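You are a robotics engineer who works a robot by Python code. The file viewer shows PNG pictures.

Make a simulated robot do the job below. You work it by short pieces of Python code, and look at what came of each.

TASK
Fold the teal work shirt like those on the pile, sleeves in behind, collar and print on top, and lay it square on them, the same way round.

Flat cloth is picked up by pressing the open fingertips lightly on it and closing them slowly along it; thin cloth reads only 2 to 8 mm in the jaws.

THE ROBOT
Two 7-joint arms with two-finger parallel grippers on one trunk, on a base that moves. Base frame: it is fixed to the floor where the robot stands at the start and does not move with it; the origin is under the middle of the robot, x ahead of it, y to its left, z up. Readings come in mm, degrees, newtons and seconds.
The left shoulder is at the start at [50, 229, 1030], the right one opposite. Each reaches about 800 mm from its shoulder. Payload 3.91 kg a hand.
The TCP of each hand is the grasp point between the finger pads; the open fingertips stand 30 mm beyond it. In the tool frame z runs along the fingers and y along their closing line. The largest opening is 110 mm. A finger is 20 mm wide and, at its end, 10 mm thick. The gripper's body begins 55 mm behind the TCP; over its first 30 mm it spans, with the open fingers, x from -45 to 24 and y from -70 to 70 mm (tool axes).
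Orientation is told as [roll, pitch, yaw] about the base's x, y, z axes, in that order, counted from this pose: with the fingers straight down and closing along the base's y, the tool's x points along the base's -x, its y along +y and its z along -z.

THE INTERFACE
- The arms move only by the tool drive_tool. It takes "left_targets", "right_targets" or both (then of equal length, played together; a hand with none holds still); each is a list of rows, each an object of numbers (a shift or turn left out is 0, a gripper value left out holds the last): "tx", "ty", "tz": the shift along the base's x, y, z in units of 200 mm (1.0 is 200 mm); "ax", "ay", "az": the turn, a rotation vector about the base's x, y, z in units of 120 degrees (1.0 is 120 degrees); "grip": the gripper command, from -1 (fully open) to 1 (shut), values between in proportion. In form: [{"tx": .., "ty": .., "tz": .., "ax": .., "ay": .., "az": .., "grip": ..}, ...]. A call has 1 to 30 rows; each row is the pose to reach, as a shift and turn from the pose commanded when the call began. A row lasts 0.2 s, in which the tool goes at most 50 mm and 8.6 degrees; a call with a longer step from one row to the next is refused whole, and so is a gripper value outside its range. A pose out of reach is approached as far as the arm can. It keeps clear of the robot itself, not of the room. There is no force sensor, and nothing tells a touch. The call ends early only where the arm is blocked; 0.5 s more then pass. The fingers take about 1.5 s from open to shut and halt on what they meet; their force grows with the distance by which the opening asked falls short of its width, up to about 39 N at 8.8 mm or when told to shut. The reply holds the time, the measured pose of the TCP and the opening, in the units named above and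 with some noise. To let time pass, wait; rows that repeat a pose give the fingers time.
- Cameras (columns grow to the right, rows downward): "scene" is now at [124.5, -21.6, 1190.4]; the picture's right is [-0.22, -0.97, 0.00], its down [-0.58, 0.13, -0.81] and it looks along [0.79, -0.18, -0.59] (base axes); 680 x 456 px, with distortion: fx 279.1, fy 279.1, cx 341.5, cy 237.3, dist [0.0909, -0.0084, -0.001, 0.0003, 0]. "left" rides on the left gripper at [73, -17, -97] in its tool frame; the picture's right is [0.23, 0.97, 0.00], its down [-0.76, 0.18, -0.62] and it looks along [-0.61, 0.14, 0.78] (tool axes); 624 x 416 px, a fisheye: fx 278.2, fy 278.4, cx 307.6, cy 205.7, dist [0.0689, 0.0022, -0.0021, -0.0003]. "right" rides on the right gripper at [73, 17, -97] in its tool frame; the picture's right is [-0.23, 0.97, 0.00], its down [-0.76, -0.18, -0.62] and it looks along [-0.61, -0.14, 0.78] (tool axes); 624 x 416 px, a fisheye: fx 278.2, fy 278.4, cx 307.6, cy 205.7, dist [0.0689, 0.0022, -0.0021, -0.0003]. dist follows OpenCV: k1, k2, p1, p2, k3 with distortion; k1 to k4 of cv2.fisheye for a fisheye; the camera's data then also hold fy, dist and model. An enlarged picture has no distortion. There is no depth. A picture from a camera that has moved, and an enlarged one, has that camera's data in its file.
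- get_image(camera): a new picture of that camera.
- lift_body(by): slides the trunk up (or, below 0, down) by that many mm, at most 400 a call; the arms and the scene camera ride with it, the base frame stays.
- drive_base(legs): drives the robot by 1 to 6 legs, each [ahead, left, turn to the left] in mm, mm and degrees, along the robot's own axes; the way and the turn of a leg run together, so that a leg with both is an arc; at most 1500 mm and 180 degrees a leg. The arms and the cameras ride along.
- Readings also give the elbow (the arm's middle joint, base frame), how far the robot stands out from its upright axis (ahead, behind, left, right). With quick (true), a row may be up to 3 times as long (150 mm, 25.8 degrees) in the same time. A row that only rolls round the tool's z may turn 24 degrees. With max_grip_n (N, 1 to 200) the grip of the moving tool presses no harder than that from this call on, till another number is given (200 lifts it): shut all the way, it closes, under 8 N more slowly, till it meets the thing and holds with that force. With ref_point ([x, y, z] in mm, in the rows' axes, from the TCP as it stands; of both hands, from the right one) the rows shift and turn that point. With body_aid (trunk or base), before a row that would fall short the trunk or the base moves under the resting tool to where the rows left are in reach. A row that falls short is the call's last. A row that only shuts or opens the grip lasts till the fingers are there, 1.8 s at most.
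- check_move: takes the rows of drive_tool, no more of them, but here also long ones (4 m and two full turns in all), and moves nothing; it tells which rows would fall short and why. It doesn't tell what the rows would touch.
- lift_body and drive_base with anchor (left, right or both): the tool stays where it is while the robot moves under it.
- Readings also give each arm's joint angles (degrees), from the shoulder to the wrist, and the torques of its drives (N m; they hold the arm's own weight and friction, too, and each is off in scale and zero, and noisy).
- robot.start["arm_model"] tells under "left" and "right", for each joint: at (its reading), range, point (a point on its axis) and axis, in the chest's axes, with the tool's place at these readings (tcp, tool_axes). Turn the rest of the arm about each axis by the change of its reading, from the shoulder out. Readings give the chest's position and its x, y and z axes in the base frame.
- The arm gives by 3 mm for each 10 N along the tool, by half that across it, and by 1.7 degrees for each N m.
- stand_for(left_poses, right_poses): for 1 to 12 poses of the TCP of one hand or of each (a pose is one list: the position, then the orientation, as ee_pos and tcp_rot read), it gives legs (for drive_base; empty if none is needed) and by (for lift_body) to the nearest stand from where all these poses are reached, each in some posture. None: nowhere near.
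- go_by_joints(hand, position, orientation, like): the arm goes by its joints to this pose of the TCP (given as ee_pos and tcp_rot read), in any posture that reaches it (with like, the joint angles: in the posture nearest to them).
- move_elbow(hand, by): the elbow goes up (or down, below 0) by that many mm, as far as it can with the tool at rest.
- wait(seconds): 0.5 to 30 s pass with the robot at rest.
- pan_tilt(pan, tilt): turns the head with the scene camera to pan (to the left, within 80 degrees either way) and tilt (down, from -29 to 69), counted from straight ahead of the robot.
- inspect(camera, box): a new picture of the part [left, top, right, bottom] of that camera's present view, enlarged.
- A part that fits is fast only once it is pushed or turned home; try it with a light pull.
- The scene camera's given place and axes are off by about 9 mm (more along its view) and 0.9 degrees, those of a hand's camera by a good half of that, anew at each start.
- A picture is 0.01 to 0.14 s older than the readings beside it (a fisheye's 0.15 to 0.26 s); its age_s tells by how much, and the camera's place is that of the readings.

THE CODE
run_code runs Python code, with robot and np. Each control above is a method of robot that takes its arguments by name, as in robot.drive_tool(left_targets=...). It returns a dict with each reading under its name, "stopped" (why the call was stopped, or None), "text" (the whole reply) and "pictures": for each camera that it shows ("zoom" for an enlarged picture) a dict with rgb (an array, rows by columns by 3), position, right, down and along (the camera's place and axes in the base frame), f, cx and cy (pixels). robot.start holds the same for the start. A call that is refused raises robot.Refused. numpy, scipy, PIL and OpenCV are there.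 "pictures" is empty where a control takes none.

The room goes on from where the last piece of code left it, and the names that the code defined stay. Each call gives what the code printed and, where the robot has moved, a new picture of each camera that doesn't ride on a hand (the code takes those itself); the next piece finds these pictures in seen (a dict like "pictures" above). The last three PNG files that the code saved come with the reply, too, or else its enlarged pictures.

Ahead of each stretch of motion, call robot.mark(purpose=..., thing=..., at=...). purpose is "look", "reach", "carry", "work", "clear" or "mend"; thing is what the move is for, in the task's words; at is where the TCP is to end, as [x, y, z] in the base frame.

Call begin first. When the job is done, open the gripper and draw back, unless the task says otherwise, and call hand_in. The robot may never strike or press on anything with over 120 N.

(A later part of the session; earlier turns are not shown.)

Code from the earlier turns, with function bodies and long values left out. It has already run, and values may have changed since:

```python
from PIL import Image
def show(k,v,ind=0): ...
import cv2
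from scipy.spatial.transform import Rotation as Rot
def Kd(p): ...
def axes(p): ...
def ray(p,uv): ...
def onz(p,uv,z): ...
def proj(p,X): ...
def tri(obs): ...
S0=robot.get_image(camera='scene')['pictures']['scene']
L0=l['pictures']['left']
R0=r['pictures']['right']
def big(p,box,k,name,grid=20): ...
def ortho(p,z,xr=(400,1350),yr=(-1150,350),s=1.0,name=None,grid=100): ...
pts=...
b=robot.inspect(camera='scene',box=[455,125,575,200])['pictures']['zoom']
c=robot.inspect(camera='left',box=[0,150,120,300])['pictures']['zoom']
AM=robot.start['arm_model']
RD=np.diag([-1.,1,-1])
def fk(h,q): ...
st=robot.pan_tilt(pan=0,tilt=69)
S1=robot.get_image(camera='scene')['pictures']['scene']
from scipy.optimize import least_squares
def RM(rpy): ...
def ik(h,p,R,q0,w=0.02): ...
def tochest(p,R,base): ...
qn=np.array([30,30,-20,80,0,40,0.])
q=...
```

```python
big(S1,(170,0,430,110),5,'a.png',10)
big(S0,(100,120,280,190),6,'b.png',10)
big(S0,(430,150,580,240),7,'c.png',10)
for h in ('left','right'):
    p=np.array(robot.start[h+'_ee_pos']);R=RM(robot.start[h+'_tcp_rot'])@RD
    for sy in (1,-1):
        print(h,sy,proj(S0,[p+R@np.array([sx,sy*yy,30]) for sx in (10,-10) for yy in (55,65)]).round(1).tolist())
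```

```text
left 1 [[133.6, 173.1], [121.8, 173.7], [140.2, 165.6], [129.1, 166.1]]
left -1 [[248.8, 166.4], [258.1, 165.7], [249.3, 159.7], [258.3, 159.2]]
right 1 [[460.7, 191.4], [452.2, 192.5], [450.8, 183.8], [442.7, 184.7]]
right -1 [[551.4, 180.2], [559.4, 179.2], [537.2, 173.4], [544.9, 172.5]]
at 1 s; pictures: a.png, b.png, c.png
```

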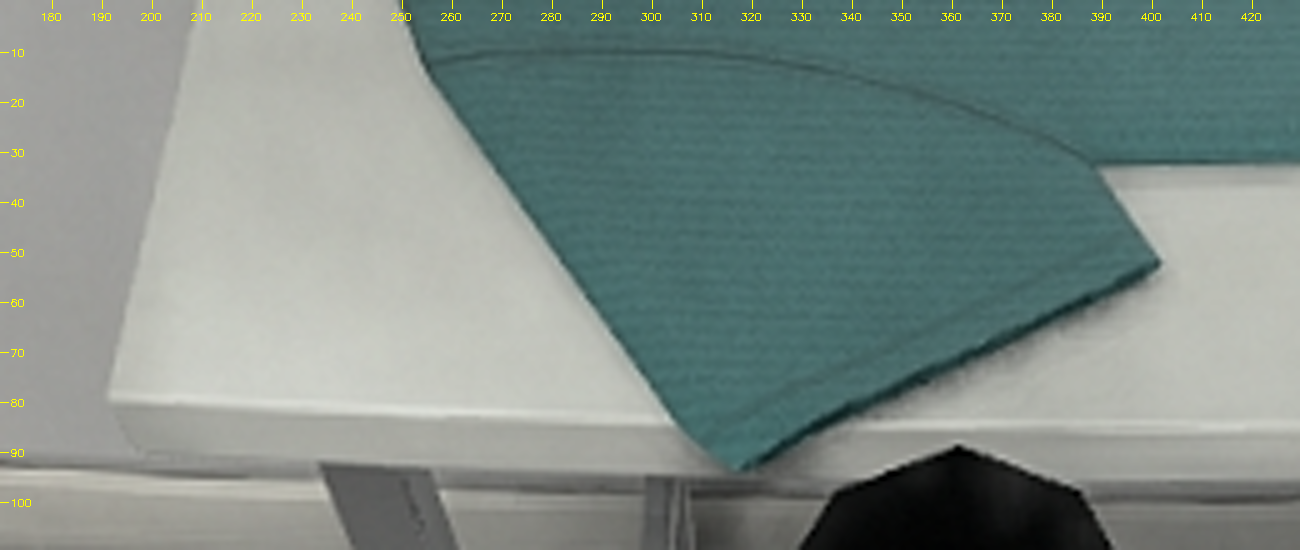

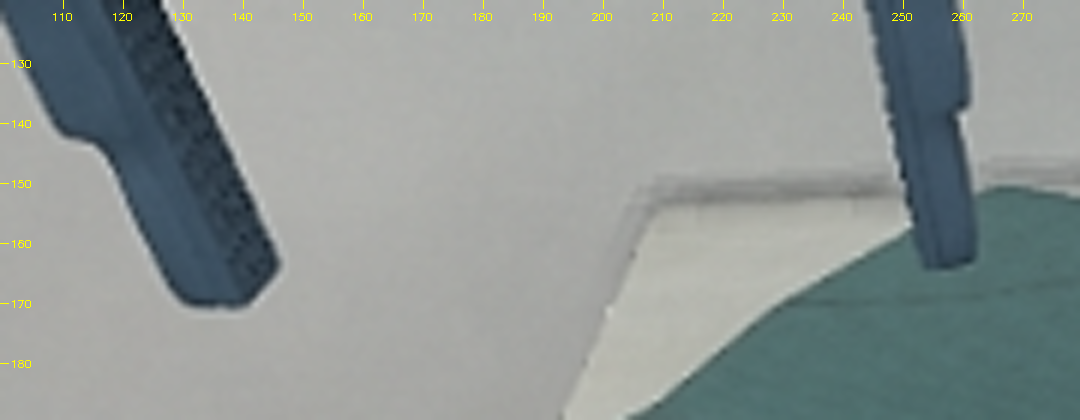

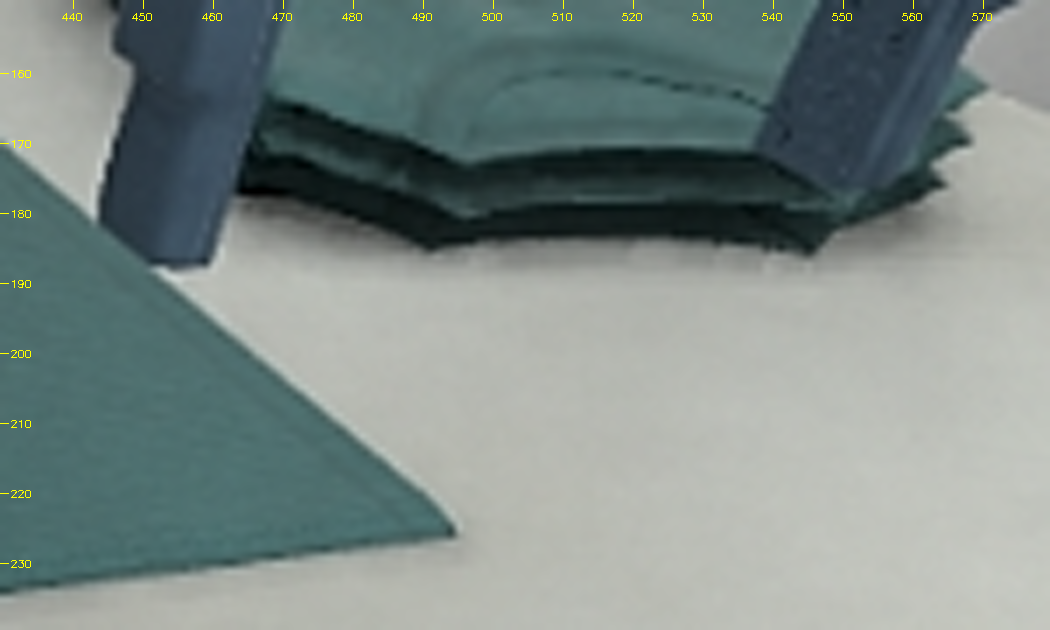

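```python
CAL={k:np.zeros(6) for k in ('scene','left','right')}
def corr(p,cam,c=None):
    c=CAL[cam] if c is None else c
    A=axes(p); U,_,Vt=np.linalg.svd(A); A=U@Vt
    A2=Rot.from_rotvec(np.radians(c[3:])).as_matrix().T@A
    q=dict(p); q['position']=np.array(p['position'])+c[:3]@A; q['right'],q['down'],q['along']=A2
    return q
OBS=[] # (name, cam, pic, uv, sigma)
def add(name,*o,s=0.8):
    for cam,p,uv in o: OBS.append((name,cam,p,np.array(uv,float),s))
ONT={} # name-> offset over table
KNOWN={}
add('tblNL',('scene',S0,(131.5,318)),('scene',S1,(191.3,79.5)),('left',L0,(415.5,117)),('right',R0,(597.3,100.5)));ONT['tblNL']=0
add('shN',('scene',S0,(206,251)),('scene',S1,(254.8,12.3)),('left',L0,(333.5,187)),('right',R0,(549.3,177)));ONT['shN']=3
add('colN',('scene',S0,(188.3,219.3)),('left',L0,(343,247.5)),('right',R0,(552.3,221)));ONT['colN']=3
add('slvlowN',('scene',S0,(331.5,260.5)),('scene',S1,(402,52.2)),('left',L0,(183.3,108.7)));ONT['slvlowN']=3
add('pitN',('scene',S0,(319,248)),('scene',S1,(389,32.8)));ONT['pitN']=3
add('slvN',('scene',S0,(262.5,305.5)),('scene',S1,(317.3,94)),('left',L0,(287,66.5)),('right',R0,(517,95)),s=1.2)
add('hemN',('scene',S0,(495,226)),('scene',S1,(659.5,21)),('left',L0,(4,113)),('right',R0,(211.5,222.5)));ONT['hemN']=3
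def tip(st,h,t): return np.array(st[h+'_ee_pos'])+RM(st[h+'_tcp_rot'])@RD@np.array(t,float)
for i,(h,t,uv) in enumerate([('left',(10,60,30),(135,170.7)),('left',(10,-60,30),(257.8,164.2)),('right',(10,60,30),(455.3,187.7)),('right',(10,-60,30),(552.5,177))]):
    add('f%d'%i,('scene',S0,uv),s=3.0);KNOWN['f%d'%i]=tip(robot.start,h,t)
def bundle(zt_prior=(820,50)):
    names=[n for n in dict.fromkeys(o[0] for o in OBS) if n not in KNOWN]
    X0=[]
    for n in names:
        oo=[(o[2],o[3]) for o in OBS if o[0]==n]
        X0.append(onz(*oo[0],822)[0] if (n in ONT or len(oo)<2) else tri(oo)[0])
    x0=np.r_[np.zeros(18),820,np.ravel(X0)]
    cams=['scene','left','right']
    def f(x):
        C={k:x[6*i:6*i+6] for i,k in enumerate(cams)};zt=x[18];P=dict(zip(names,x[19:].reshape(-1,3)));P.update(KNOWN)
        r=[(proj(corr(p,cam,C[cam]),P[n])[0]-uv)/s for n,cam,p,uv,s in OBS]
        r+= [[(P[n][2]-zt-o)/1.5] for n,o in ONT.items() if n in P]
        r+=[C['scene']/np.array([5,5,8,.55,.55,.55]),C['left']/np.array([3.5,3.5,4.5,.4,.4,.4]),C['right']/np.array([3.5,3.5,4.5,.4,.4,.4]),[(zt-zt_prior[0])/zt_prior[1]]]
        return np.concatenate(r)
    s=least_squares(f,x0,loss='soft_l1',f_scale=2); x=s.x
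    for i,k in enumerate(cams): CAL[k]=x[6*i:6*i+6]
    cov=np.linalg.inv(s.jac.T@s.jac)
    print('zt',x[18],'+-',cov[18,18]**.5,'rms',np.sqrt(np.mean(s.fun**2)));print(CAL)
    P=dict(zip(names,x[19:].reshape(-1,3)))
    for i,o in enumerate(OBS):
        e=s.fun[2*i:2*i+2]
        if np.abs(e).max()>2: print('  res',o[0],o[1],e*o[4])
    return x[18],P
ZT,P=bundle()
for k,v in P.items(): print(k,v)
S0c=corr(S0,'scene')
for k,v in pts.items(): print(k,onz(S0c,v,ZT+3)[0])
```

```text
zt 811.4879616558234 +- 5.064065197889408 rms 0.3905360563004781
{'scene': array([-0.05,  3.17, -8.08, -0.28, -0.15, -0.53]), 'left': array([ 1.85, -0.01,  2.38,  0.1 ,  0.18, -0.08]), 'right': array([-1.88,  1.19, -5.88, -0.13, -0.08,  0.37])}
tblNL [475.66 239.2  811.07]
shN [623.97 154.6  814.52]
colN [758.24 213.93 814.55]
slvlowN [536.86 -94.34 815.16]
pitN [582.57 -74.89 814.35]
slvN [452.61  42.03 812.53]
hemN [ 580.82 -493.01  814.29]
tblNL [472.69 237.09 814.49]
tblFL [1200.61  231.17  814.49]
slvN [452.29  41.98 814.49]
slvNlow [539.01 -92.96 814.49]
pitN [584.28 -75.19 814.49]
shN [623.49 155.12 814.49]
colN [757.51 213.05 814.49]
colF [906.8  210.52 814.49]
shF [1043.22  141.6   814.49]
slvF [1207.31   30.43  814.49]
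slvFlow [1128.01  -98.18  814.49]
pitF [1071.35  -78.1   814.49]
hemF [1064.43 -494.71  814.49]
hemN [ 580.47 -492.89  814.49]
at 1 s; pictures: none, as the robot has not moved
```

```python
from scipy.spatial.transform import Slerp
from scipy.interpolate import PchipInterpolator
CMD={}
def sync(s,hands=('left','right')):
    global st; st=s
    for h in hands: CMD[h]=[np.array(s[h+'_ee_pos'],float),RM(s[h+'_tcp_rot']),CMD.get(h,[0,0,-1.])[2]]
def rep(s,full=False):
    print('t',s['time'],'stopped',s['stopped'],'base',s['robot x, y, heading'],'chest',s['chest position'],'out',s['stands out'])
    for h in ('left','right'):
        print(' ',h,s[h+'_ee_pos'],s[h+'_tcp_rot'],'open',s[h+'_opening'],'q',s[h+'_joint angles'],'elb',s[h+'_elbow'])
        if full: print('    tq',s[h+'_joint torques'])
    extra=[x for x in s['text'].split('\n') if x.split(':')[0] not in s]
    if extra: print(extra)
def G(mm): return float(np.clip(1-mm/55.,-1,1))
def torows(h,poses):
    p0,R0_,g0=CMD[h]; rows=[]
    for p,R,g in poses:
        d=(np.array(p)-p0)/200; a=np.degrees(Rot.from_matrix(R@R0_.T).as_rotvec())/120
        rows.append(dict(tx=float(d[0]),ty=float(d[1]),tz=float(d[2]),ax=float(a[0]),ay=float(a[1]),az=float(a[2]),grip=float(g)))
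    return rows
def path(h,wps,n,ease=True,ts=None,start=None):
    """wps: list of (pos, R or None, grip or None); smooth path from the commanded pose, n rows"""
    W=[list(start or CMD[h])]
    for p,R,g in wps: W.append([np.array(p,float),W[-1][1] if R is None else (RM(R) if np.ndim(R)==1 else R),W[-1][2] if g is None else g])
    Pp=np.array([w[0] for w in W]);Rs=Rot.from_matrix([w[1] for w in W])
    if ts is None:
        d=np.maximum(np.linalg.norm(np.diff(Pp,axis=0),axis=1)/45,np.degrees((Rs[1:]*Rs[:-1].inv()).magnitude())/8)+1e-3
        ts=np.r_[0,np.cumsum(d)]/d.sum()
    u=np.arange(1,n+1)/n
    if ease:
        uu=np.linspace(0,1,401);e=min(.3,2.5/n);v=np.minimum(1,np.minimum(uu,1-uu)/e+.15);s=np.r_[0,np.cumsum((v[1:]+v[:-1])/2)];u=np.interp(u,uu,s/s[-1])
    u=np.clip(u,0,1);ts=np.array(ts,float);ts[-1]=1
    return list(zip(PchipInterpolator(ts,Pp)(u),Slerp(ts,Rs)(u).as_matrix(),np.interp(u,ts,[w[2] for w in W])))
def steps(h,poses):
    Pp=np.array([CMD[h][0]]+[p[0] for p in poses]);Rs=Rot.from_matrix([CMD[h][1]]+[p[1] for p in poses])
    return round(np.linalg.norm(np.diff(Pp,axis=0),axis=1).max(),1),round(np.degrees((Rs[1:]*Rs[:-1].inv()).magnitude()).max(),1)
def args(L,R):
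    a={}
    if L is not None:a['left_targets']=torows('left',L)
    if R is not None:a['right_targets']=torows('right',R)
    return a
def chk(L=None,R=None):
    print([steps(h,p) for h,p in (('left',L),('right',R)) if p is not None],robot.check_move(**args(L,R))['text'])
def go(L=None,R=None,quiet=False,**kw):
    global st
    st=robot.drive_tool(**args(L,R),**kw)
    for h,p in (('left',L),('right',R)):
        if p is not None: CMD[h]=[np.array(p[-1][0],float),p[-1][1],p[-1][2]]
    if not quiet or st['stopped']: rep(st)
    return st
def pic(cam): return robot.get_image(camera=cam)['pictures'][cam]
robot.mark(purpose='reach',thing='teal work shirt, near sleeve and hem corner',at=[490,25,880])
s=robot.lift_body(by=200,anchor='both');rep(s)
s=robot.drive_base(legs=[[70,-220,0]]);rep(s)
s=robot.pan_tilt(pan=0,tilt=42);sync(s);rep(s)
S2=pic('scene');L2=pic('left');R2=pic('right')
ortho(corr(S2,'scene'),ZT+3,name='a.png',s=0.9)
Image.fromarray(np.vstack([L2['rgb'],R2['rgb']])).save('b.png')
```

```text
t 4.8 stopped None base [2.4, 2.1, -0.1] chest [-0.1, 0.0, 1229.5] out [500.0, 300.0, 400.0, 520.0]
  left [450.8, 66.8, 1096.1] [0.1, -0.2, -0.3] open 110.0 q [94.3, 25.3, -85.3, 96.6, -85.5, 96.1, -108.6] elb [337.8, 343.0, 1253.1]
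  right [377.8, -265.3, 1075.3] [0.4, 0.5, 0.3] open 110.0 q [-33.7, 132.4, 27.4, 121.4, -64.6, 61.9, -133.2] elb [183.8, -452.0, 1399.0]
t 7.5 stopped None base [74.8, -220.8, 0.5] chest [71.2, -220.1, 1229.5] out [500.0, 300.0, 400.0, 520.0]
  left [522.1, -152.6, 1097.0] [0.1, -0.2, -0.2] open 110.0 q [94.4, 25.3, -85.2, 96.6, -85.5, 96.1, -108.6] elb [408.8, 123.9, 1252.9]
  right [450.2, -485.1, 1076.1] [0.4, 0.4, 0.4] open 110.0 q [-33.6, 132.2, 27.4, 121.3, -64.5, 62.1, -133.4] elb [256.0, -671.9, 1398.9]
t 8.8 stopped None base [74.8, -221.1, 0.5] chest [71.3, -220.6, 1229.5] out [500.0, 300.0, 400.0, 520.0]
  left [522.2, -153.0, 1097.0] [0.1, -0.2, -0.2] open 110.0 q [94.4, 25.3, -85.2, 96.6, -85.5, 96.1, -108.6] elb [409.0, 122.9, 1253.1]
  right [450.2, -485.8, 1076.0] [0.4, 0.4, 0.4] open 110.0 q [-33.6, 132.3, 27.4, 121.3, -64.5, 62.1, -133.4] elb [256.0, -673.0, 1399.0]
at 9 s; pictures: scene, a.png, b.png
```

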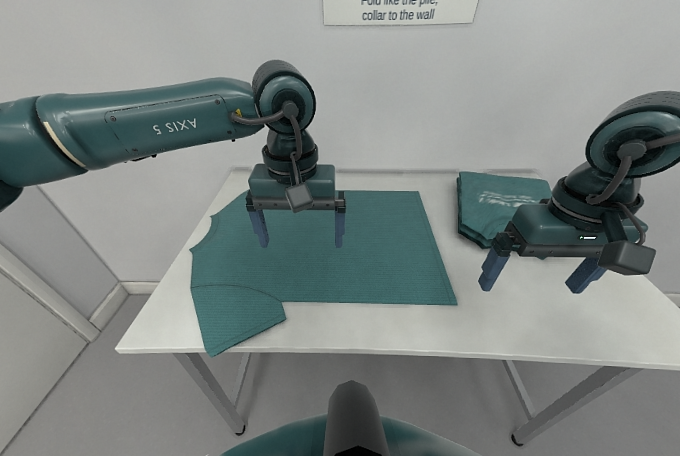

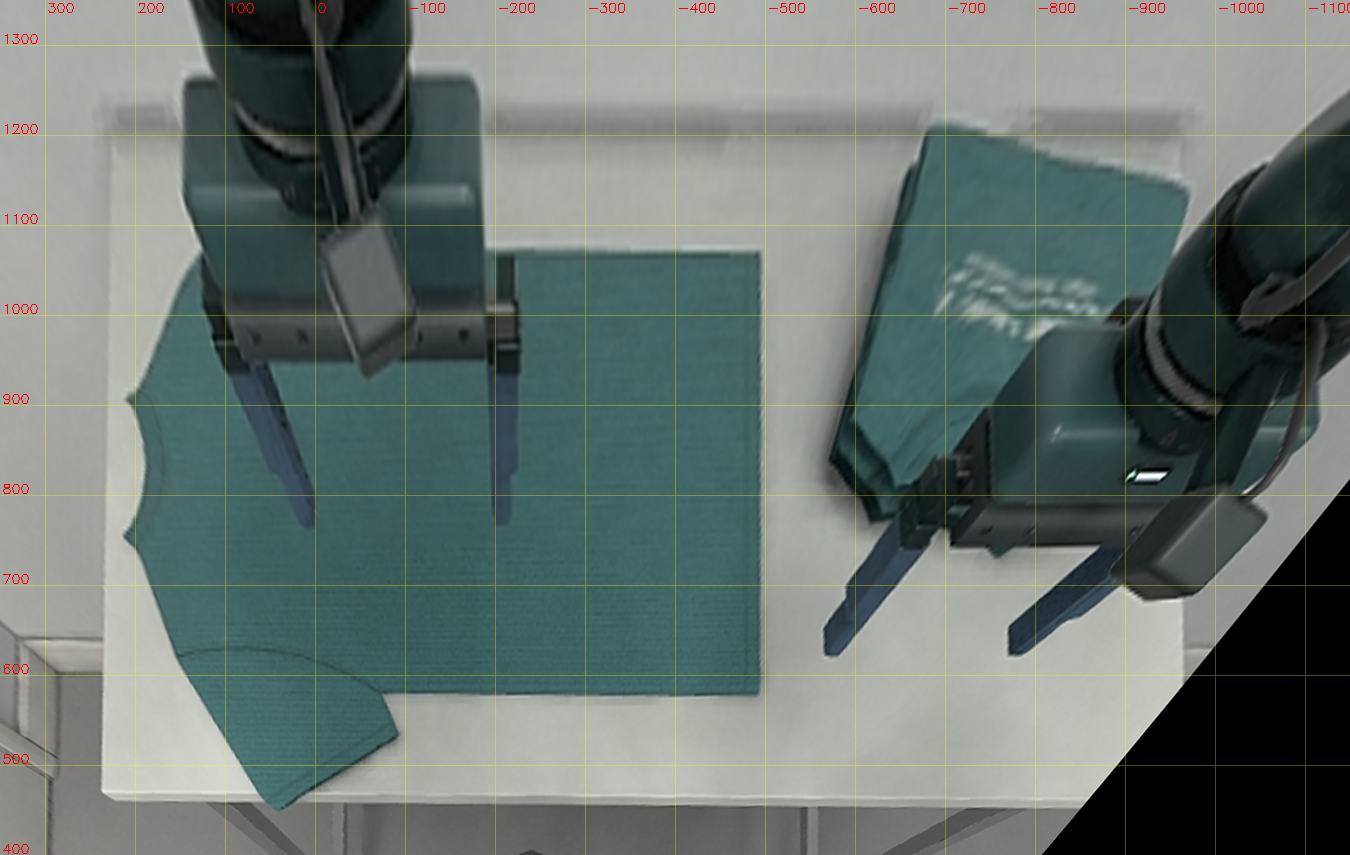

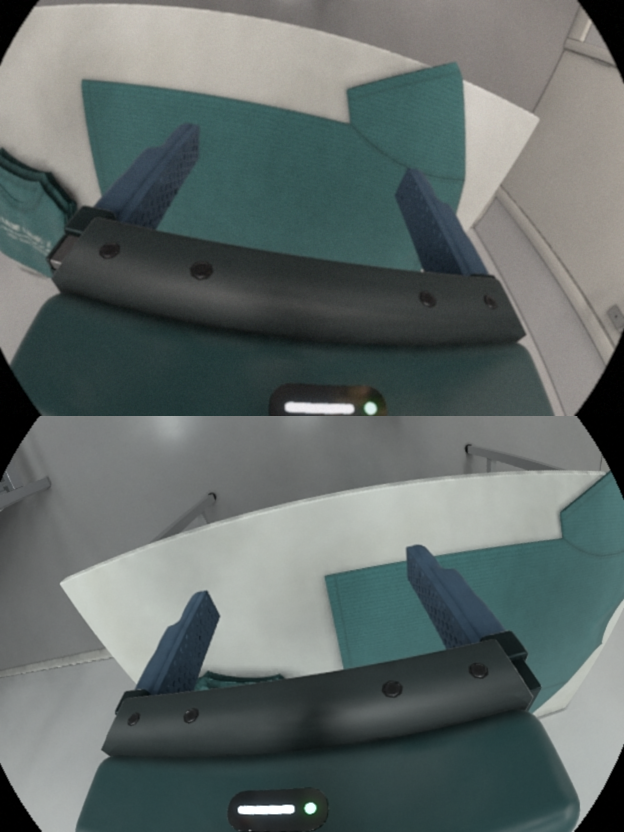

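```python
z1=robot.inspect(camera='scene',box=[310,0,490,60])['pictures']['zoom']
z2=robot.inspect(camera='scene',box=[440,155,580,265])['pictures']['zoom']
z3=robot.inspect(camera='left',box=[0,130,110,290])['pictures']['zoom']
W=np.zeros((960,1310,3),np.uint8)
W[:z1['rgb'].shape[0],:680]=z1['rgb'][:,:680]; W[460:460+z2['rgb'].shape[0],:z2['rgb'].shape[1]]=z2['rgb'][:500]; W[:z3['rgb'].shape[0],684:684+z3['rgb'].shape[1]]=z3['rgb']
print(z1['rgb'].shape,z2['rgb'].shape,z3['rgb'].shape)
Image.fromarray(W).save('a.png')
big(S2,(100,160,470,370),3.5,'b.png',20)
W=np.vstack([L2['rgb'][:260],R2['rgb'][:260]]);big(dict(rgb=W),(0,0,624,520),2,'c.png',20)
```

```text
(455, 680, 3) (455, 680, 3) (624, 624, 3)
at 9 s; pictures: a.png, b.png, c.png
```

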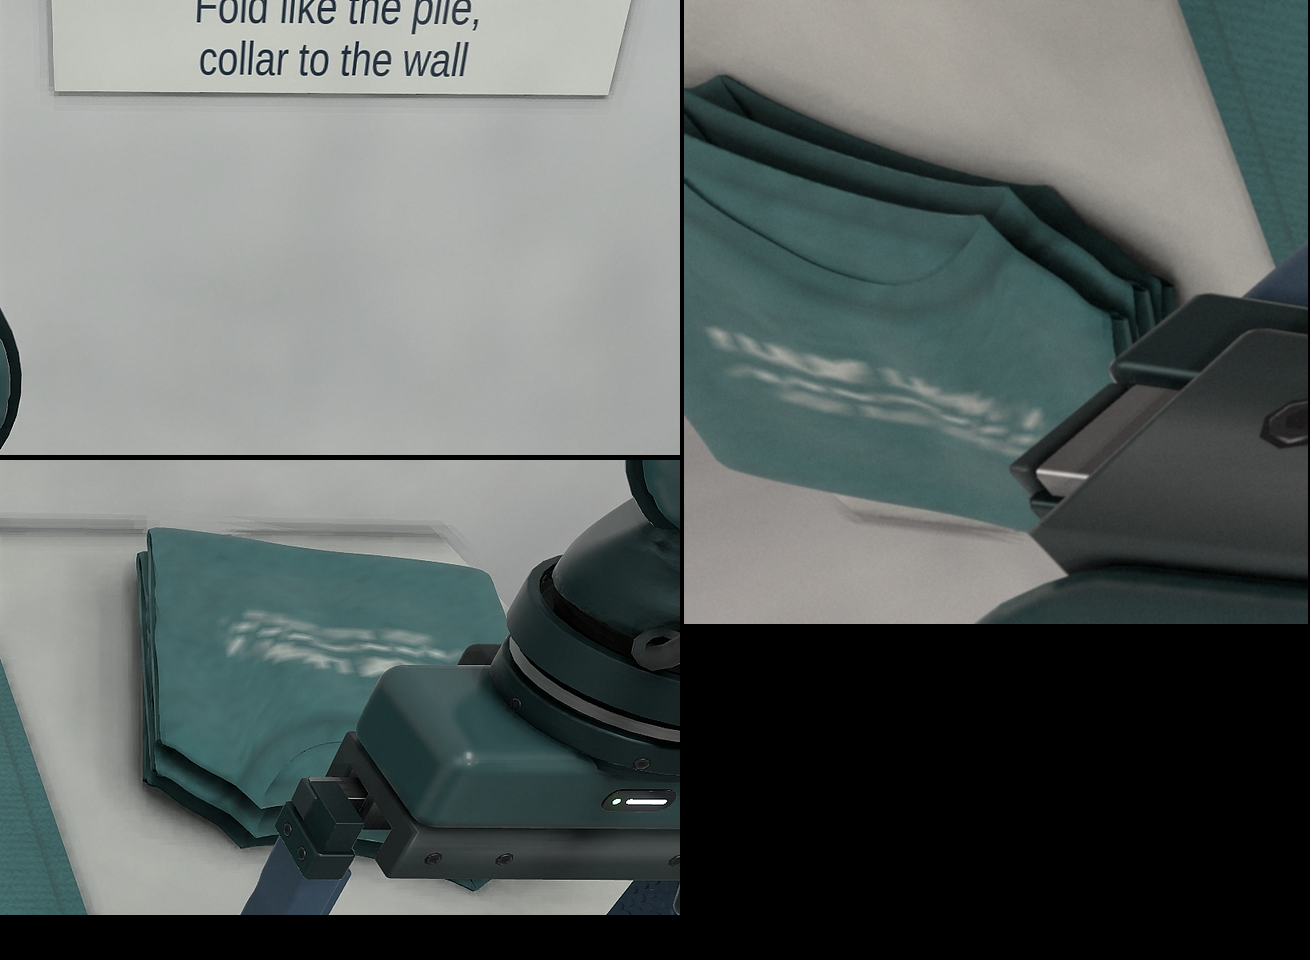

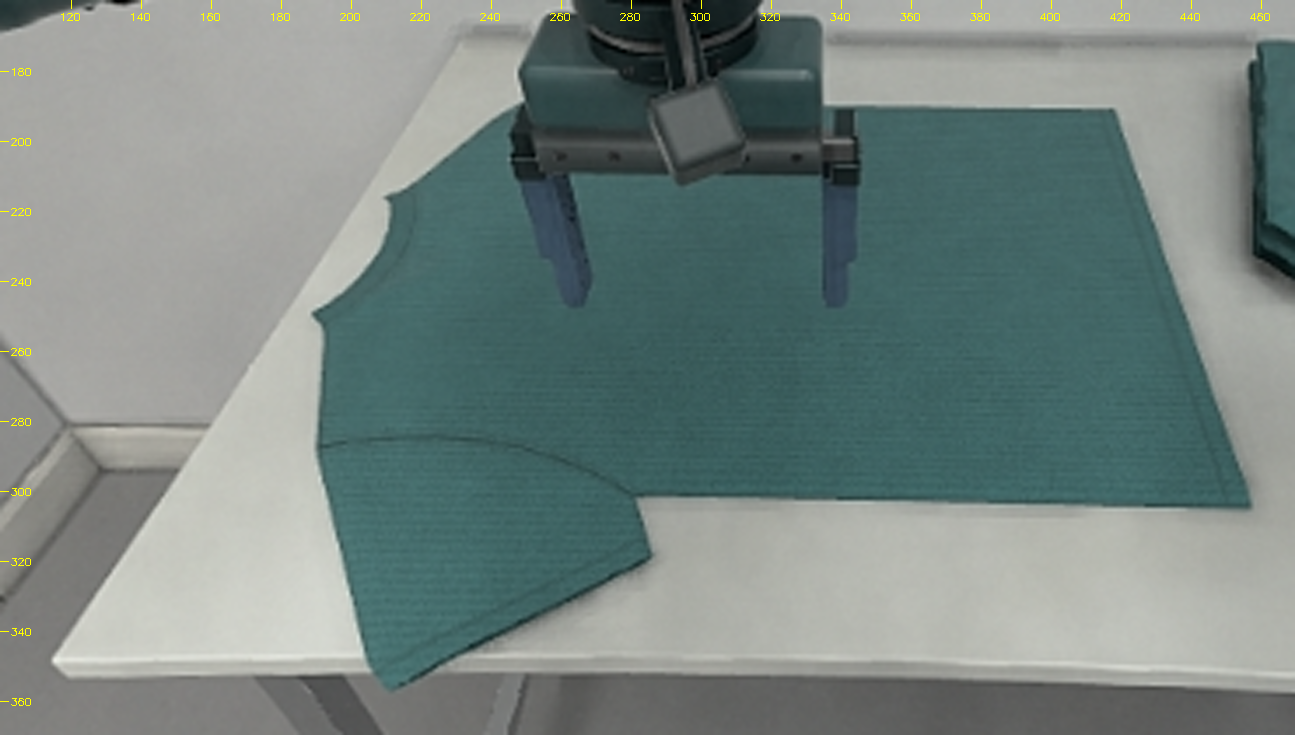

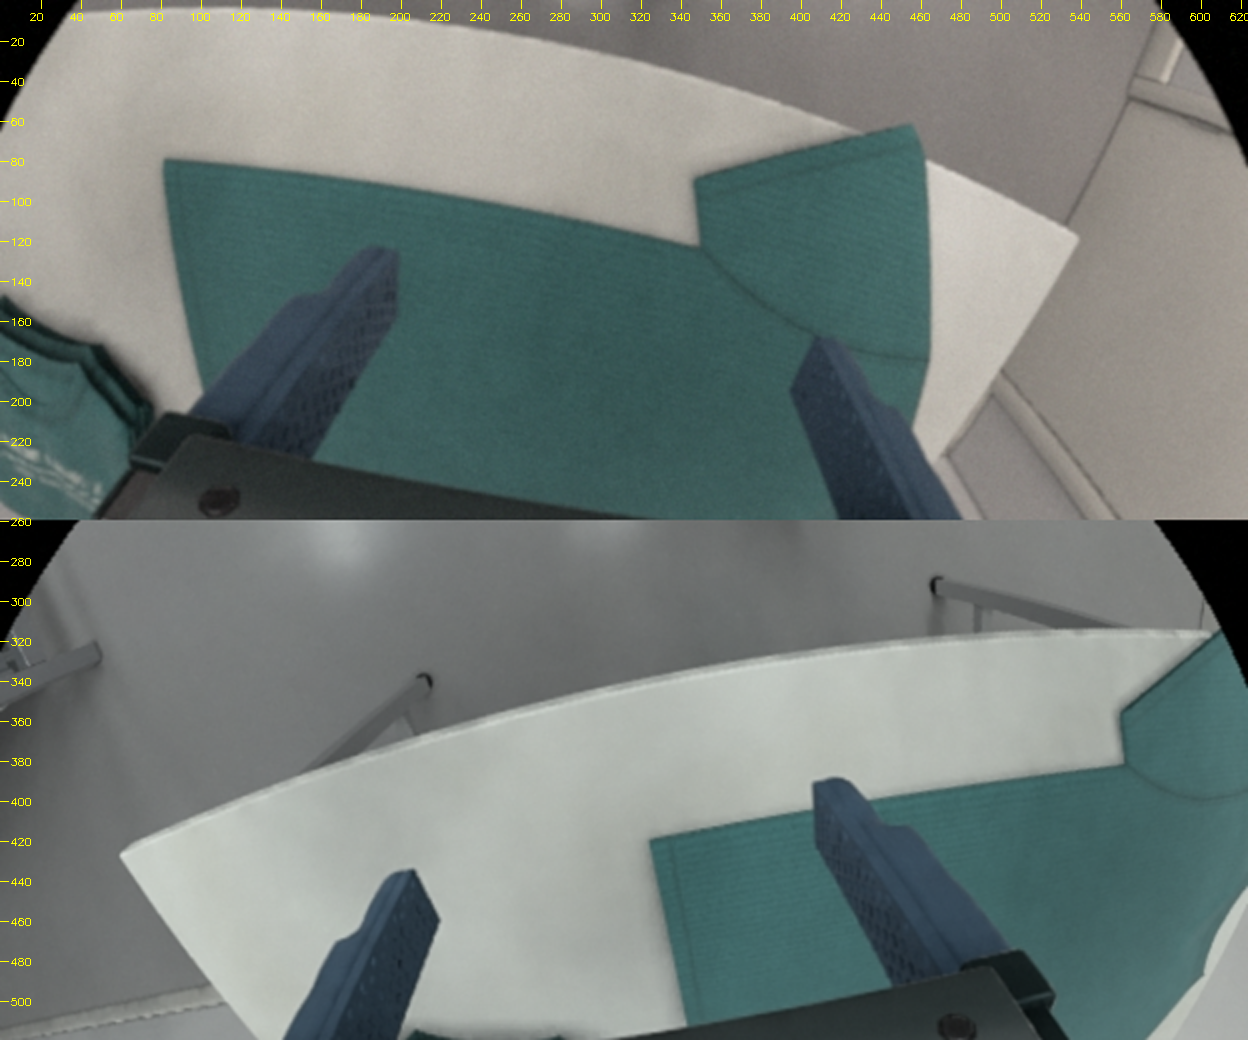

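```python
add('tblNL',('scene',S2,(114.3,348.3)),('left',L2,(539,119.5)))
add('shN',('scene',S2,(190.3,287)),('left',L2,(464.3,178.7)))
add('colN',('scene',S2,(188.7,249.3)))
add('slvlowN',('scene',S2,(286,318.5)),('left',L2,(346.5,88.7)),('right',R2,(559.5,95.5)))
add('pitN',('scene',S2,(281.5,301.2)),('left',L2,(350,123.7)),('right',R2,(561.5,122)))
add('slvN',('scene',S2,(212,357)),('left',L2,(455.7,61.3)),s=1.2)
add('hemN',('scene',S2,(457.3,304.5)),('left',L2,(81.5,78.5)),('right',R2,(324.5,159.5)))
add('hemF',('scene',S2,(418.5,190.7)),('scene',S0,(411,154)));ONT['hemF']=3
add('colF',('scene',S2,(209.7,216)),('scene',S0,(200.5,191)));ONT['colF']=3
add('tblNR',('right',R0,(29.5,217)),('right',R2,(59.5,167.5)));ONT['tblNR']=0
for i,(h,t,uv) in enumerate([('left',(10,60,30),(263.8,247.2)),('left',(10,-60,30),(338.2,247.2))]):
    add('g%d'%i,('scene',S2,uv),s=2.5);KNOWN['g%d'%i]=tip(st,h,t)
add('pFL',('scene',z2,(150,70)),('left',c,(229,492)),('scene',S0,(443,133.5)),s=4)
add('pFR',('scene',z2,(489,112)),('scene',b,(376,50)),('left',z3,(43,467)),s=6)
add('pNL',('scene',z2,(160,281)),('left',c,(100,283)),('left',z3,(428,316)),s=4)
add('pCL',('scene',z2,(259,349)),('scene',b,(245,290)),('left',z3,(297,214)),s=3)
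add('bCL',('scene',z2,(243,387)),('scene',b,(218,362)),('left',z3,(369,187)),('left',c,(40,166)),s=3)
add('bCR',('scene',z2,(474,430)),('scene',b,(523,371)),('left',z3,(40,75)),s=3)
ZT,P=bundle()
for k,v in P.items(): print(k,v)
print(onz(corr(b,'scene'),[(655,240)],P['pNL'][2]))
```

```text
zt 816.0838193797517 +- 1.8986699228714154 rms 0.48683191296582506
{'scene': array([-1.21,  4.33, -8.19,  0.04,  0.  , -0.39]), 'left': array([1.85, 0.27, 1.12, 0.09, 0.03, 0.08]), 'right': array([-2.82,  2.05, -5.2 , -0.17, -0.01,  0.54])}
tblNL [475.74 237.44 814.68]
shN [622.85 152.43 818.55]
colN [756.23 210.83 818.92]
slvlowN [533.17 -94.08 820.6 ]
pitN [580.72 -75.22 819.11]
slvN [452.33  41.15 815.25]
hemN [ 576.06 -489.92  819.85]
hemF [1068.57 -498.39  819.  ]
colF [907.69 207.79 818.96]
tblNR [ 460.33 -958.35  816.14]
pFL [1125.05 -649.24  864.68]
pFR [1048.83 -909.73  870.52]
pNL [ 826.56 -567.53  865.04]
pCL [ 764.57 -615.37  857.71]
bCL [ 774.2  -622.04  813.51]
bCR [ 730.87 -760.07  816.41]
[[ 760.07 -838.94  865.04]]
at 9 s; pictures: none, as the robot has not moved
```

```python
ZT=815.5
def basepose(s=None):
    s=s or st; ca=np.array(s['chest axes']); return (s['chest position'][0],s['chest position'][1],np.degrees(np.arctan2(ca[0][1],ca[0][0])),s['chest position'][2])
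def ikw(h,p,rpy,q0,base=None,w=0.02):
    pp,RR=tochest(p,RM(rpy) if np.ndim(rpy)==1 else rpy,base or basepose()); return ik(h,pp,RR,np.array(q0,float),w)
qR,e=ikw('right',[600,-470,950],[0,0,-90],[70,40,-80,80,-100,85,-50]);print(qR,e)
q0=np.array(st['right_joint angles'])
for u in np.linspace(0,1,7):
    t,Rt,Pj,_=fk('right',q0+(qR-q0)*u); print((t+st['chest position']).round(0),Rt[:,2].round(2),(Pj[3]+st['chest position']).round(0))
Lp=path('left',[([510,-20,980],[0,0,80],None),([501,11,880],[0,0,121],G(45))],18)
Rp=path('right',[([570,-475,970],[0,0,-60],None),([607,-470,880],[0,0,-90],G(45))],18)
chk(Lp,Rp)
Rp2=Rp+path('right',[([607,-470,845],None,None),([430,-470,870],None,None),([562,-470,855],None,None)],12,start=Rp[-1])
chk(None,Rp2)
Lp2=Lp+path('left',[([333,22,880],None,None),([510,22,980],[0,0,90],None),([685,22,855],[0,0,59],None)],12,start=Lp[-1])
chk(Lp2,None)
```

```text
[  72.97   42.23  -80.02   81.86 -102.18   86.65  -51.02] 0.00045677662225154564
[ 450. -486. 1076.] [-0.01  0.01 -1.  ] [ 255. -673. 1399.]
[ 466. -603. 1092.] [ 0.11  0.02 -0.99] [ 180. -724. 1364.]
[ 458. -671. 1059.] [ 0.15  0.1  -0.98] [ 139. -753. 1293.]
[ 465. -672.  997.] [ 0.13  0.21 -0.97] [ 146. -759. 1213.]
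[ 500. -618.  945.] [ 0.05  0.28 -0.96] [ 198. -741. 1153.]
[ 548. -539.  927.] [-0.02  0.22 -0.97] [ 277. -701. 1133.]
[ 600. -471.  950.] [ 0.  0. -1.] [ 354. -643. 1162.]
[(np.float64(20.4), np.float64(7.5)), (np.float64(19.3), np.float64(5.6))] right hand would fall short: row 13, 14, 15, 16, 17, 18 (row 13: joint 1, 2 at its end (1 is at the shoulder); short by 5.0 mm and 1.0 degrees; another posture of the arm reaches the last pose; with body_aid the robot looks for a place from which the rows are in reach)
[(np.float64(50.4), np.float64(5.6))] right hand would fall short: row 13, 14, 15, 16, 17, 18, 19, 20, 21, 22, 23, 24, 27, 28, 29, 30 (row 13: joint 1, 2 at its end (1 is at the shoulder); short by 5.0 mm and 1.0 degrees; another posture of the arm reaches the last pose; with body_aid the robot looks for a place from which the rows are in reach)
[(np.float64(73.3), np.float64(8.8))] every row is in reach
at 9 s; pictures: scene
```

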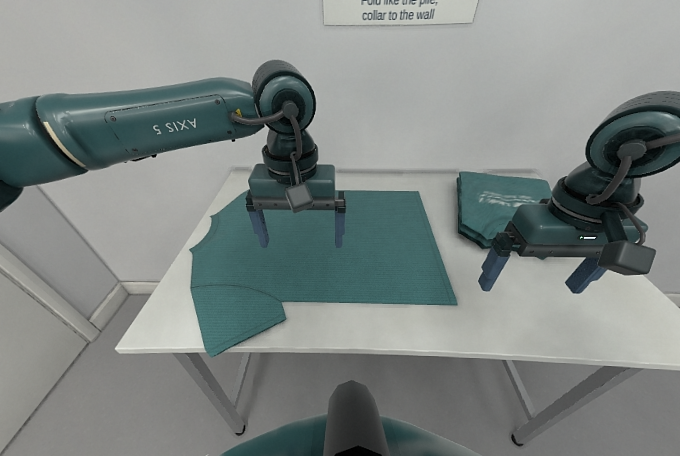

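```python
robot.mark(purpose='reach',thing='teal work shirt, near hem corner',at=[603,-470,955])
s=robot.go_by_joints(hand='right',position=[603,-470,955],orientation=[0,0,-90],like=[float(v) for v in qR]);sync(s);rep(s)
robot.mark(purpose='reach',thing='teal work shirt, near sleeve and hem corner',at=[504,13,875])
Lp=path('left',[([510,-20,980],[0,0,80],G(65)),([504,13,875],[0,0,121],G(45))],18)
Rp=path('right',[([605,-470,875],[0,0,-90],G(45))],18)
chk(Lp,Rp)
go(Lp,Rp);rep(st,True)
L3=pic('left');R3=pic('right');S3=pic('scene')
Image.fromarray(np.vstack([L3['rgb'],R3['rgb']])).save('b.png')
```

```text
t 12.8 stopped None base [74.8, -221.1, 0.5] chest [71.4, -220.6, 1229.1] out [600.0, 300.0, 400.0, 490.0]
  left [522.2, -153.1, 1096.9] [0.1, -0.2, -0.2] open 110.0 q [94.4, 25.3, -85.2, 96.6, -85.4, 96.2, -108.6] elb [409.0, 122.9, 1253.1]
  right [603.4, -470.2, 955.0] [-0.1, -0.1, -90.2] open 110.0 q [73.5, 41.8, -79.7, 81.1, -102.0, 87.5, -51.2] elb [357.0, -641.0, 1163.0]
[(np.float64(21.6), np.float64(7.5)), (np.float64(4.9), np.float64(0.0))] every row is in reach
t 17.1 stopped None base [74.8, -221.1, 0.5] chest [71.6, -220.6, 1228.8] out [590.0, 300.0, 520.0, 470.0]
  left [504.6, 13.4, 874.8] [0.2, 0.0, 120.9] open 45.0 q [70.6, 50.1, -95.0, 101.3, -106.4, 73.4, -5.0] elb [321.9, 233.8, 1156.1]
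  right [604.8, -470.1, 874.8] [0.0, 0.0, -89.9] open 44.8 q [66.5, 38.6, -82.1, 74.3, -105.8, 78.5, -54.0] elb [357.2, -626.9, 1130.1]
t 17.1 stopped None base [74.8, -221.1, 0.5] chest [71.6, -220.6, 1228.8] out [590.0, 300.0, 520.0, 470.0]
  left [504.6, 13.4, 874.8] [0.2, 0.0, 120.9] open 45.0 q [70.6, 50.1, -95.0, 101.3, -106.4, 73.4, -5.0] elb [321.9, 233.8, 1156.1]
    tq [10.27, 2.04, 8.13, 1.57, 0.07, 0.04, -0.42]
  right [604.8, -470.1, 874.8] [0.0, 0.0, -89.9] open 44.8 q [66.5, 38.6, -82.1, 74.3, -105.8, 78.5, -54.0] elb [357.2, -626.9, 1130.1]
    tq [19.27, 1.56, 4.18, 2.05, 0.1, -0.03, 0.11]
at 17 s; pictures: scene, b.png
```

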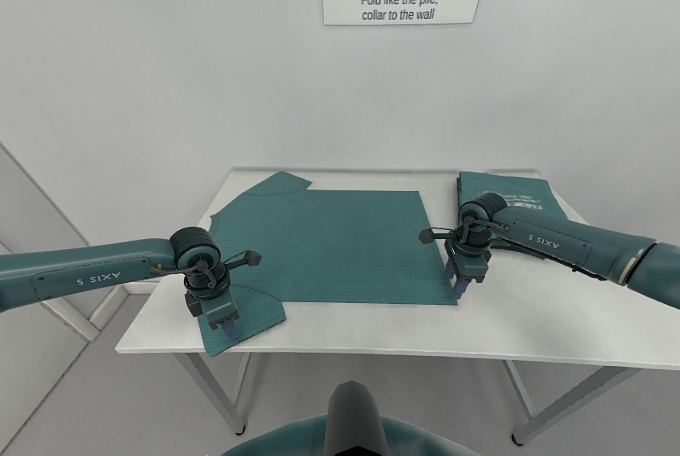

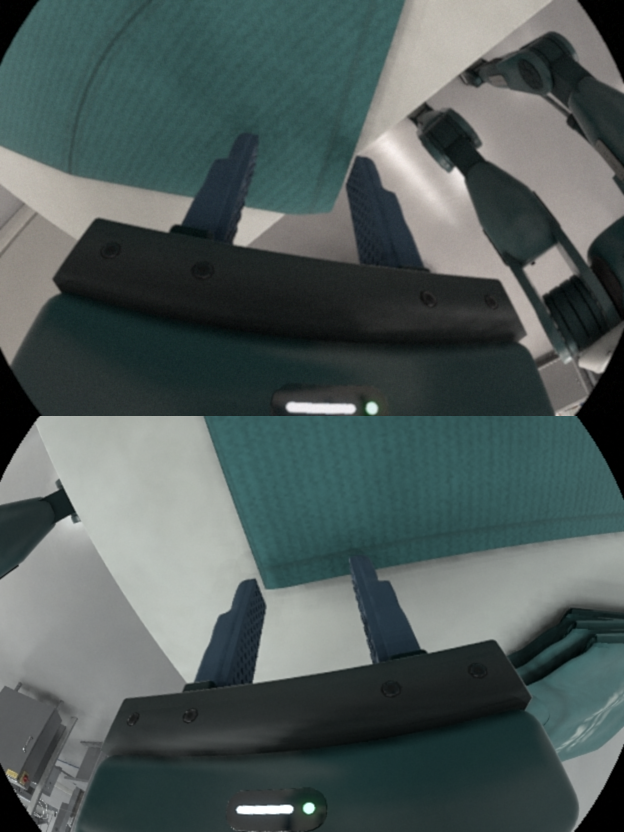

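```python
def ony(p,uv,y):
    v=ray(p,uv); o=np.array(p['position'],float); return o+v*((y-o[1])/v[:,1])[:,None]
L3c=corr(L3,'left');R3c=corr(R3,'right');S3c=corr(S3,'scene')
print('left leg front',ony(L3c,[(410,112),(418,125),(445,170),(470,195),(480,230),(520,290),(548,340),(565,360)],-220+120))
print('right leg front',ony(L3c,[(462,78),(500,85),(535,100),(570,140),(615,190)],-220-120))
def drawf(p,h,pos,R,op,z,im=None):
    im=np.ascontiguousarray(p['rgb']).copy() if im is None else im
    for sy in (1,-1):
        Q=[np.array(pos)+R@RD@np.array([a,sy*(op/2+b_),30]) for a,b_ in ((10,0),(-10,0),(-10,10),(10,10))]
        for zz,col in ((None,(255,255,0)),(z,(255,0,0))):
            Q2=np.array(Q)
            if zz: Q2[:,2]=zz
            cv2.polylines(im,[(proj(p,Q2)*16).astype(np.int32)],True,col,1,cv2.LINE_AA,4)
    return im
A=drawf(L3c,'left',CMD['left'][0],CMD['left'][1],45,ZT+2);B=drawf(R3c,'right',CMD['right'][0],CMD['right'][1],45,ZT+2)
big(dict(rgb=np.vstack([A[60:260,160:460],B[60:260,160:460]])),(0,0,300,400),2.5,'a.png',500)
print('hem corner',onz(R3c,(267,172),ZT+3),'tip',onz(L3c,(333,211),ZT),'shoulder',onz(L3c,(71,175),ZT+3))
ortho(S3c,ZT+3,name='b.png',s=0.9)
```

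```text
left leg front [[   -427.83    -100.      -919.39]
 [   -879.12    -100.     -1471.46]
 [-127951.35    -100.   -149070.39]
 [  -1569.45    -100.      -989.9 ]
 [   3404.82    -100.      3049.29]
 [  12201.74    -100.      5856.75]
 [ -56464.47    -100.    -11820.17]
 [  -2223.2     -100.       566.22]]
right leg front [[ -46.7  -340.   -127.22]
 [  40.54 -340.    214.46]
 [  59.36 -340.    390.32]
 [ -15.01 -340.    497.31]
 [ -68.28 -340.    644.71]]
hem corner [[ 571.3 -484.8  818.5]] tip [[452.59  37.57 815.5 ]] shoulder [[625.42 150.96 818.5 ]]
at 17 s; pictures: a.png, b.png
```

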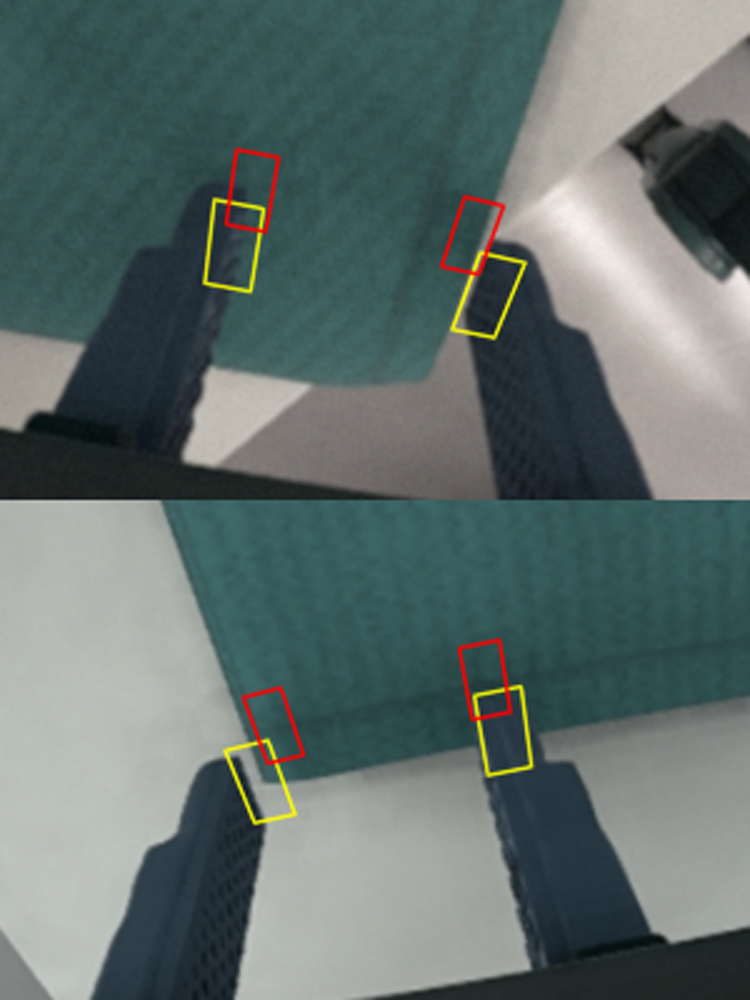

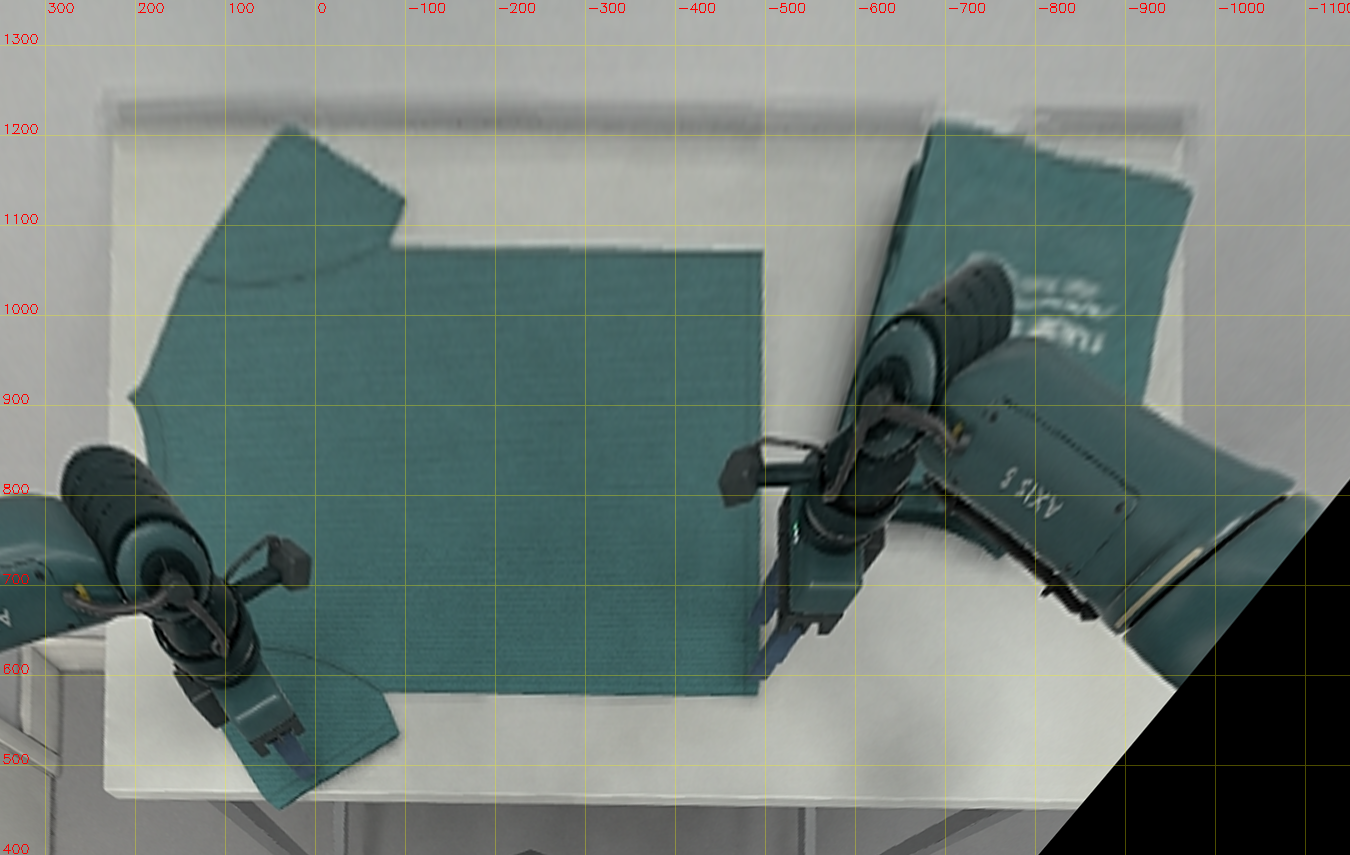

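```python
print('feet',onz(L3c,[(410,112),(462,78),(445,135),(490,72),(545,50)],50))
def tq(h,n=1): return np.array(st[h+'_joint torques'])
def jac(h,s=None):
    s=s or st
    t,Rt,Pj,A=fk(h,s[h+'_joint angles']); t=t+Rt[:,2]*30
    C=np.array(s['chest axes']).T
    return (C@np.cross(A,(t-Pj)/1000).T)
def force(h,ref,s=None):
    s=s or st
    J=jac(h,s); d=np.array(s[h+'_joint torques'])-np.array(ref[h+'_joint torques'])
    w=np.array([1,1,1,1,3,3,3.])
    F=np.linalg.lstsq((J*w).T,-d*w,rcond=None)[0]; fz=-(J[2]*w)@(d*w)/((J[2]*w)@(J[2]*w))
    return F.round(1),round(fz,1)
def touchrep(ref):
    for h in ('left','right'): print(h,'cmd',CMD[h][0],'meas',st[h+'_ee_pos'],st[h+'_tcp_rot'],'open',st[h+'_opening'],'F',force(h,ref),st[h+'_joint torques'])
ref=st
robot.mark(purpose='reach',thing='teal work shirt, near sleeve and hem corner',at=[507,12,845])
go(path('left',[([507,12,848],None,None)],5),path('right',[([605,-468,848],None,None)],5),quiet=True);touchrep(ref)
```

```text
feet [[  76.5   -69.96   50.  ]
 [  50.5  -291.79   50.  ]
 [ -93.82 -122.5    50.  ]
 [  -1.73 -393.85   50.  ]
 [ -77.17 -640.9    50.  ]]
left cmd [507.  12. 848.] meas [507.2, 12.0, 851.3] [0.1, 0.0, 120.8] open 45.0 F (array([-1.6,  0.8,  7.4]), np.float64(5.6)) [8.34, 1.3, 6.32, 0.69, -0.09, -0.29, -0.41]
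right cmd [ 605. -468.  848.] meas [604.8, -467.7, 848.2] [0.1, 0.0, -89.9] open 44.6 F (array([-0.4, -0.3,  1.9]), np.float64(1.5)) [18.55, 1.37, 3.73, 1.98, 0.12, -0.14, 0.06]
at 19 s; pictures: scene
```

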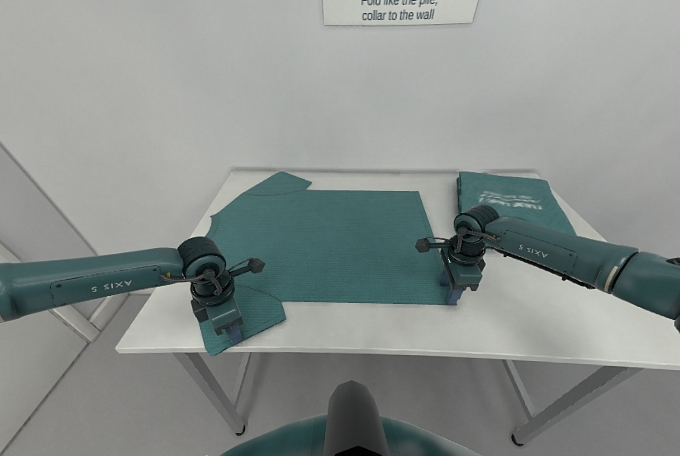

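```python
robot.mark(purpose='reach',thing='teal work shirt, near sleeve and hem corner',at=[507,12,849])
Lp=path('left',[([507,12,849],None,None)],2,ease=False);Rp=path('right',[([605,-468,845.5],None,None)],2,ease=False)
Lp+=path('left',[([507,12,849],None,1.0)],10,ease=False,start=Lp[-1]);Rp+=path('right',[([605,-468,845.5],None,1.0)],10,ease=False,start=Rp[-1])
go(Lp,Rp,quiet=True);touchrep(ref)
def hands(name='b.png'):
    global LP,RP
    LP=pic('left');RP=pic('right')
    Image.fromarray(cv2.resize(np.hstack([LP['rgb'][:300],RP['rgb'][:300]]),None,fx=1.25,fy=1.25,interpolation=cv2.INTER_CUBIC)).save(name)
def zoomat(X,half=45,cam='scene'):
    p=corr(pic(cam),cam);u,v=proj(p,X)[0]; H,W_=p['rgb'].shape[:2]
    u=np.clip(u,half*1.5,W_-half*1.5);v=np.clip(v,half,H-half)
    return robot.inspect(camera=cam,box=[int(u-half*1.5),int(v-half),int(u+half*1.5),int(v+half)])['pictures']['zoom']
def two(X1,X2,name='a.png',half=40):
    Image.fromarray(np.hstack([zoomat(X1,half)['rgb'],zoomat(X2,half)['rgb']])).save(name)
hands();two([507,12,830],[605,-468,830])
```

```text
left cmd [507.  12. 849.] meas [506.9, 11.2, 851.6] [-0.3, 0.3, 121.2] open 3.4 F (array([-0.2,  0.1,  6.4]), np.float64(6.1)) [8.13, 1.75, 6.07, 0.96, 0.05, 0.02, -0.42]
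right cmd [ 605.  -468.   845.5] meas [605.2, -467.4, 847.9] [0.1, 0.2, -89.9] open 6.0 F (array([-0.7, -0.1,  7.2]), np.float64(6.6)) [15.64, 1.78, 3.15, 1.23, 0.12, -0.21, 0.02]
at 42 s; pictures: scene, b.png, a.png
```

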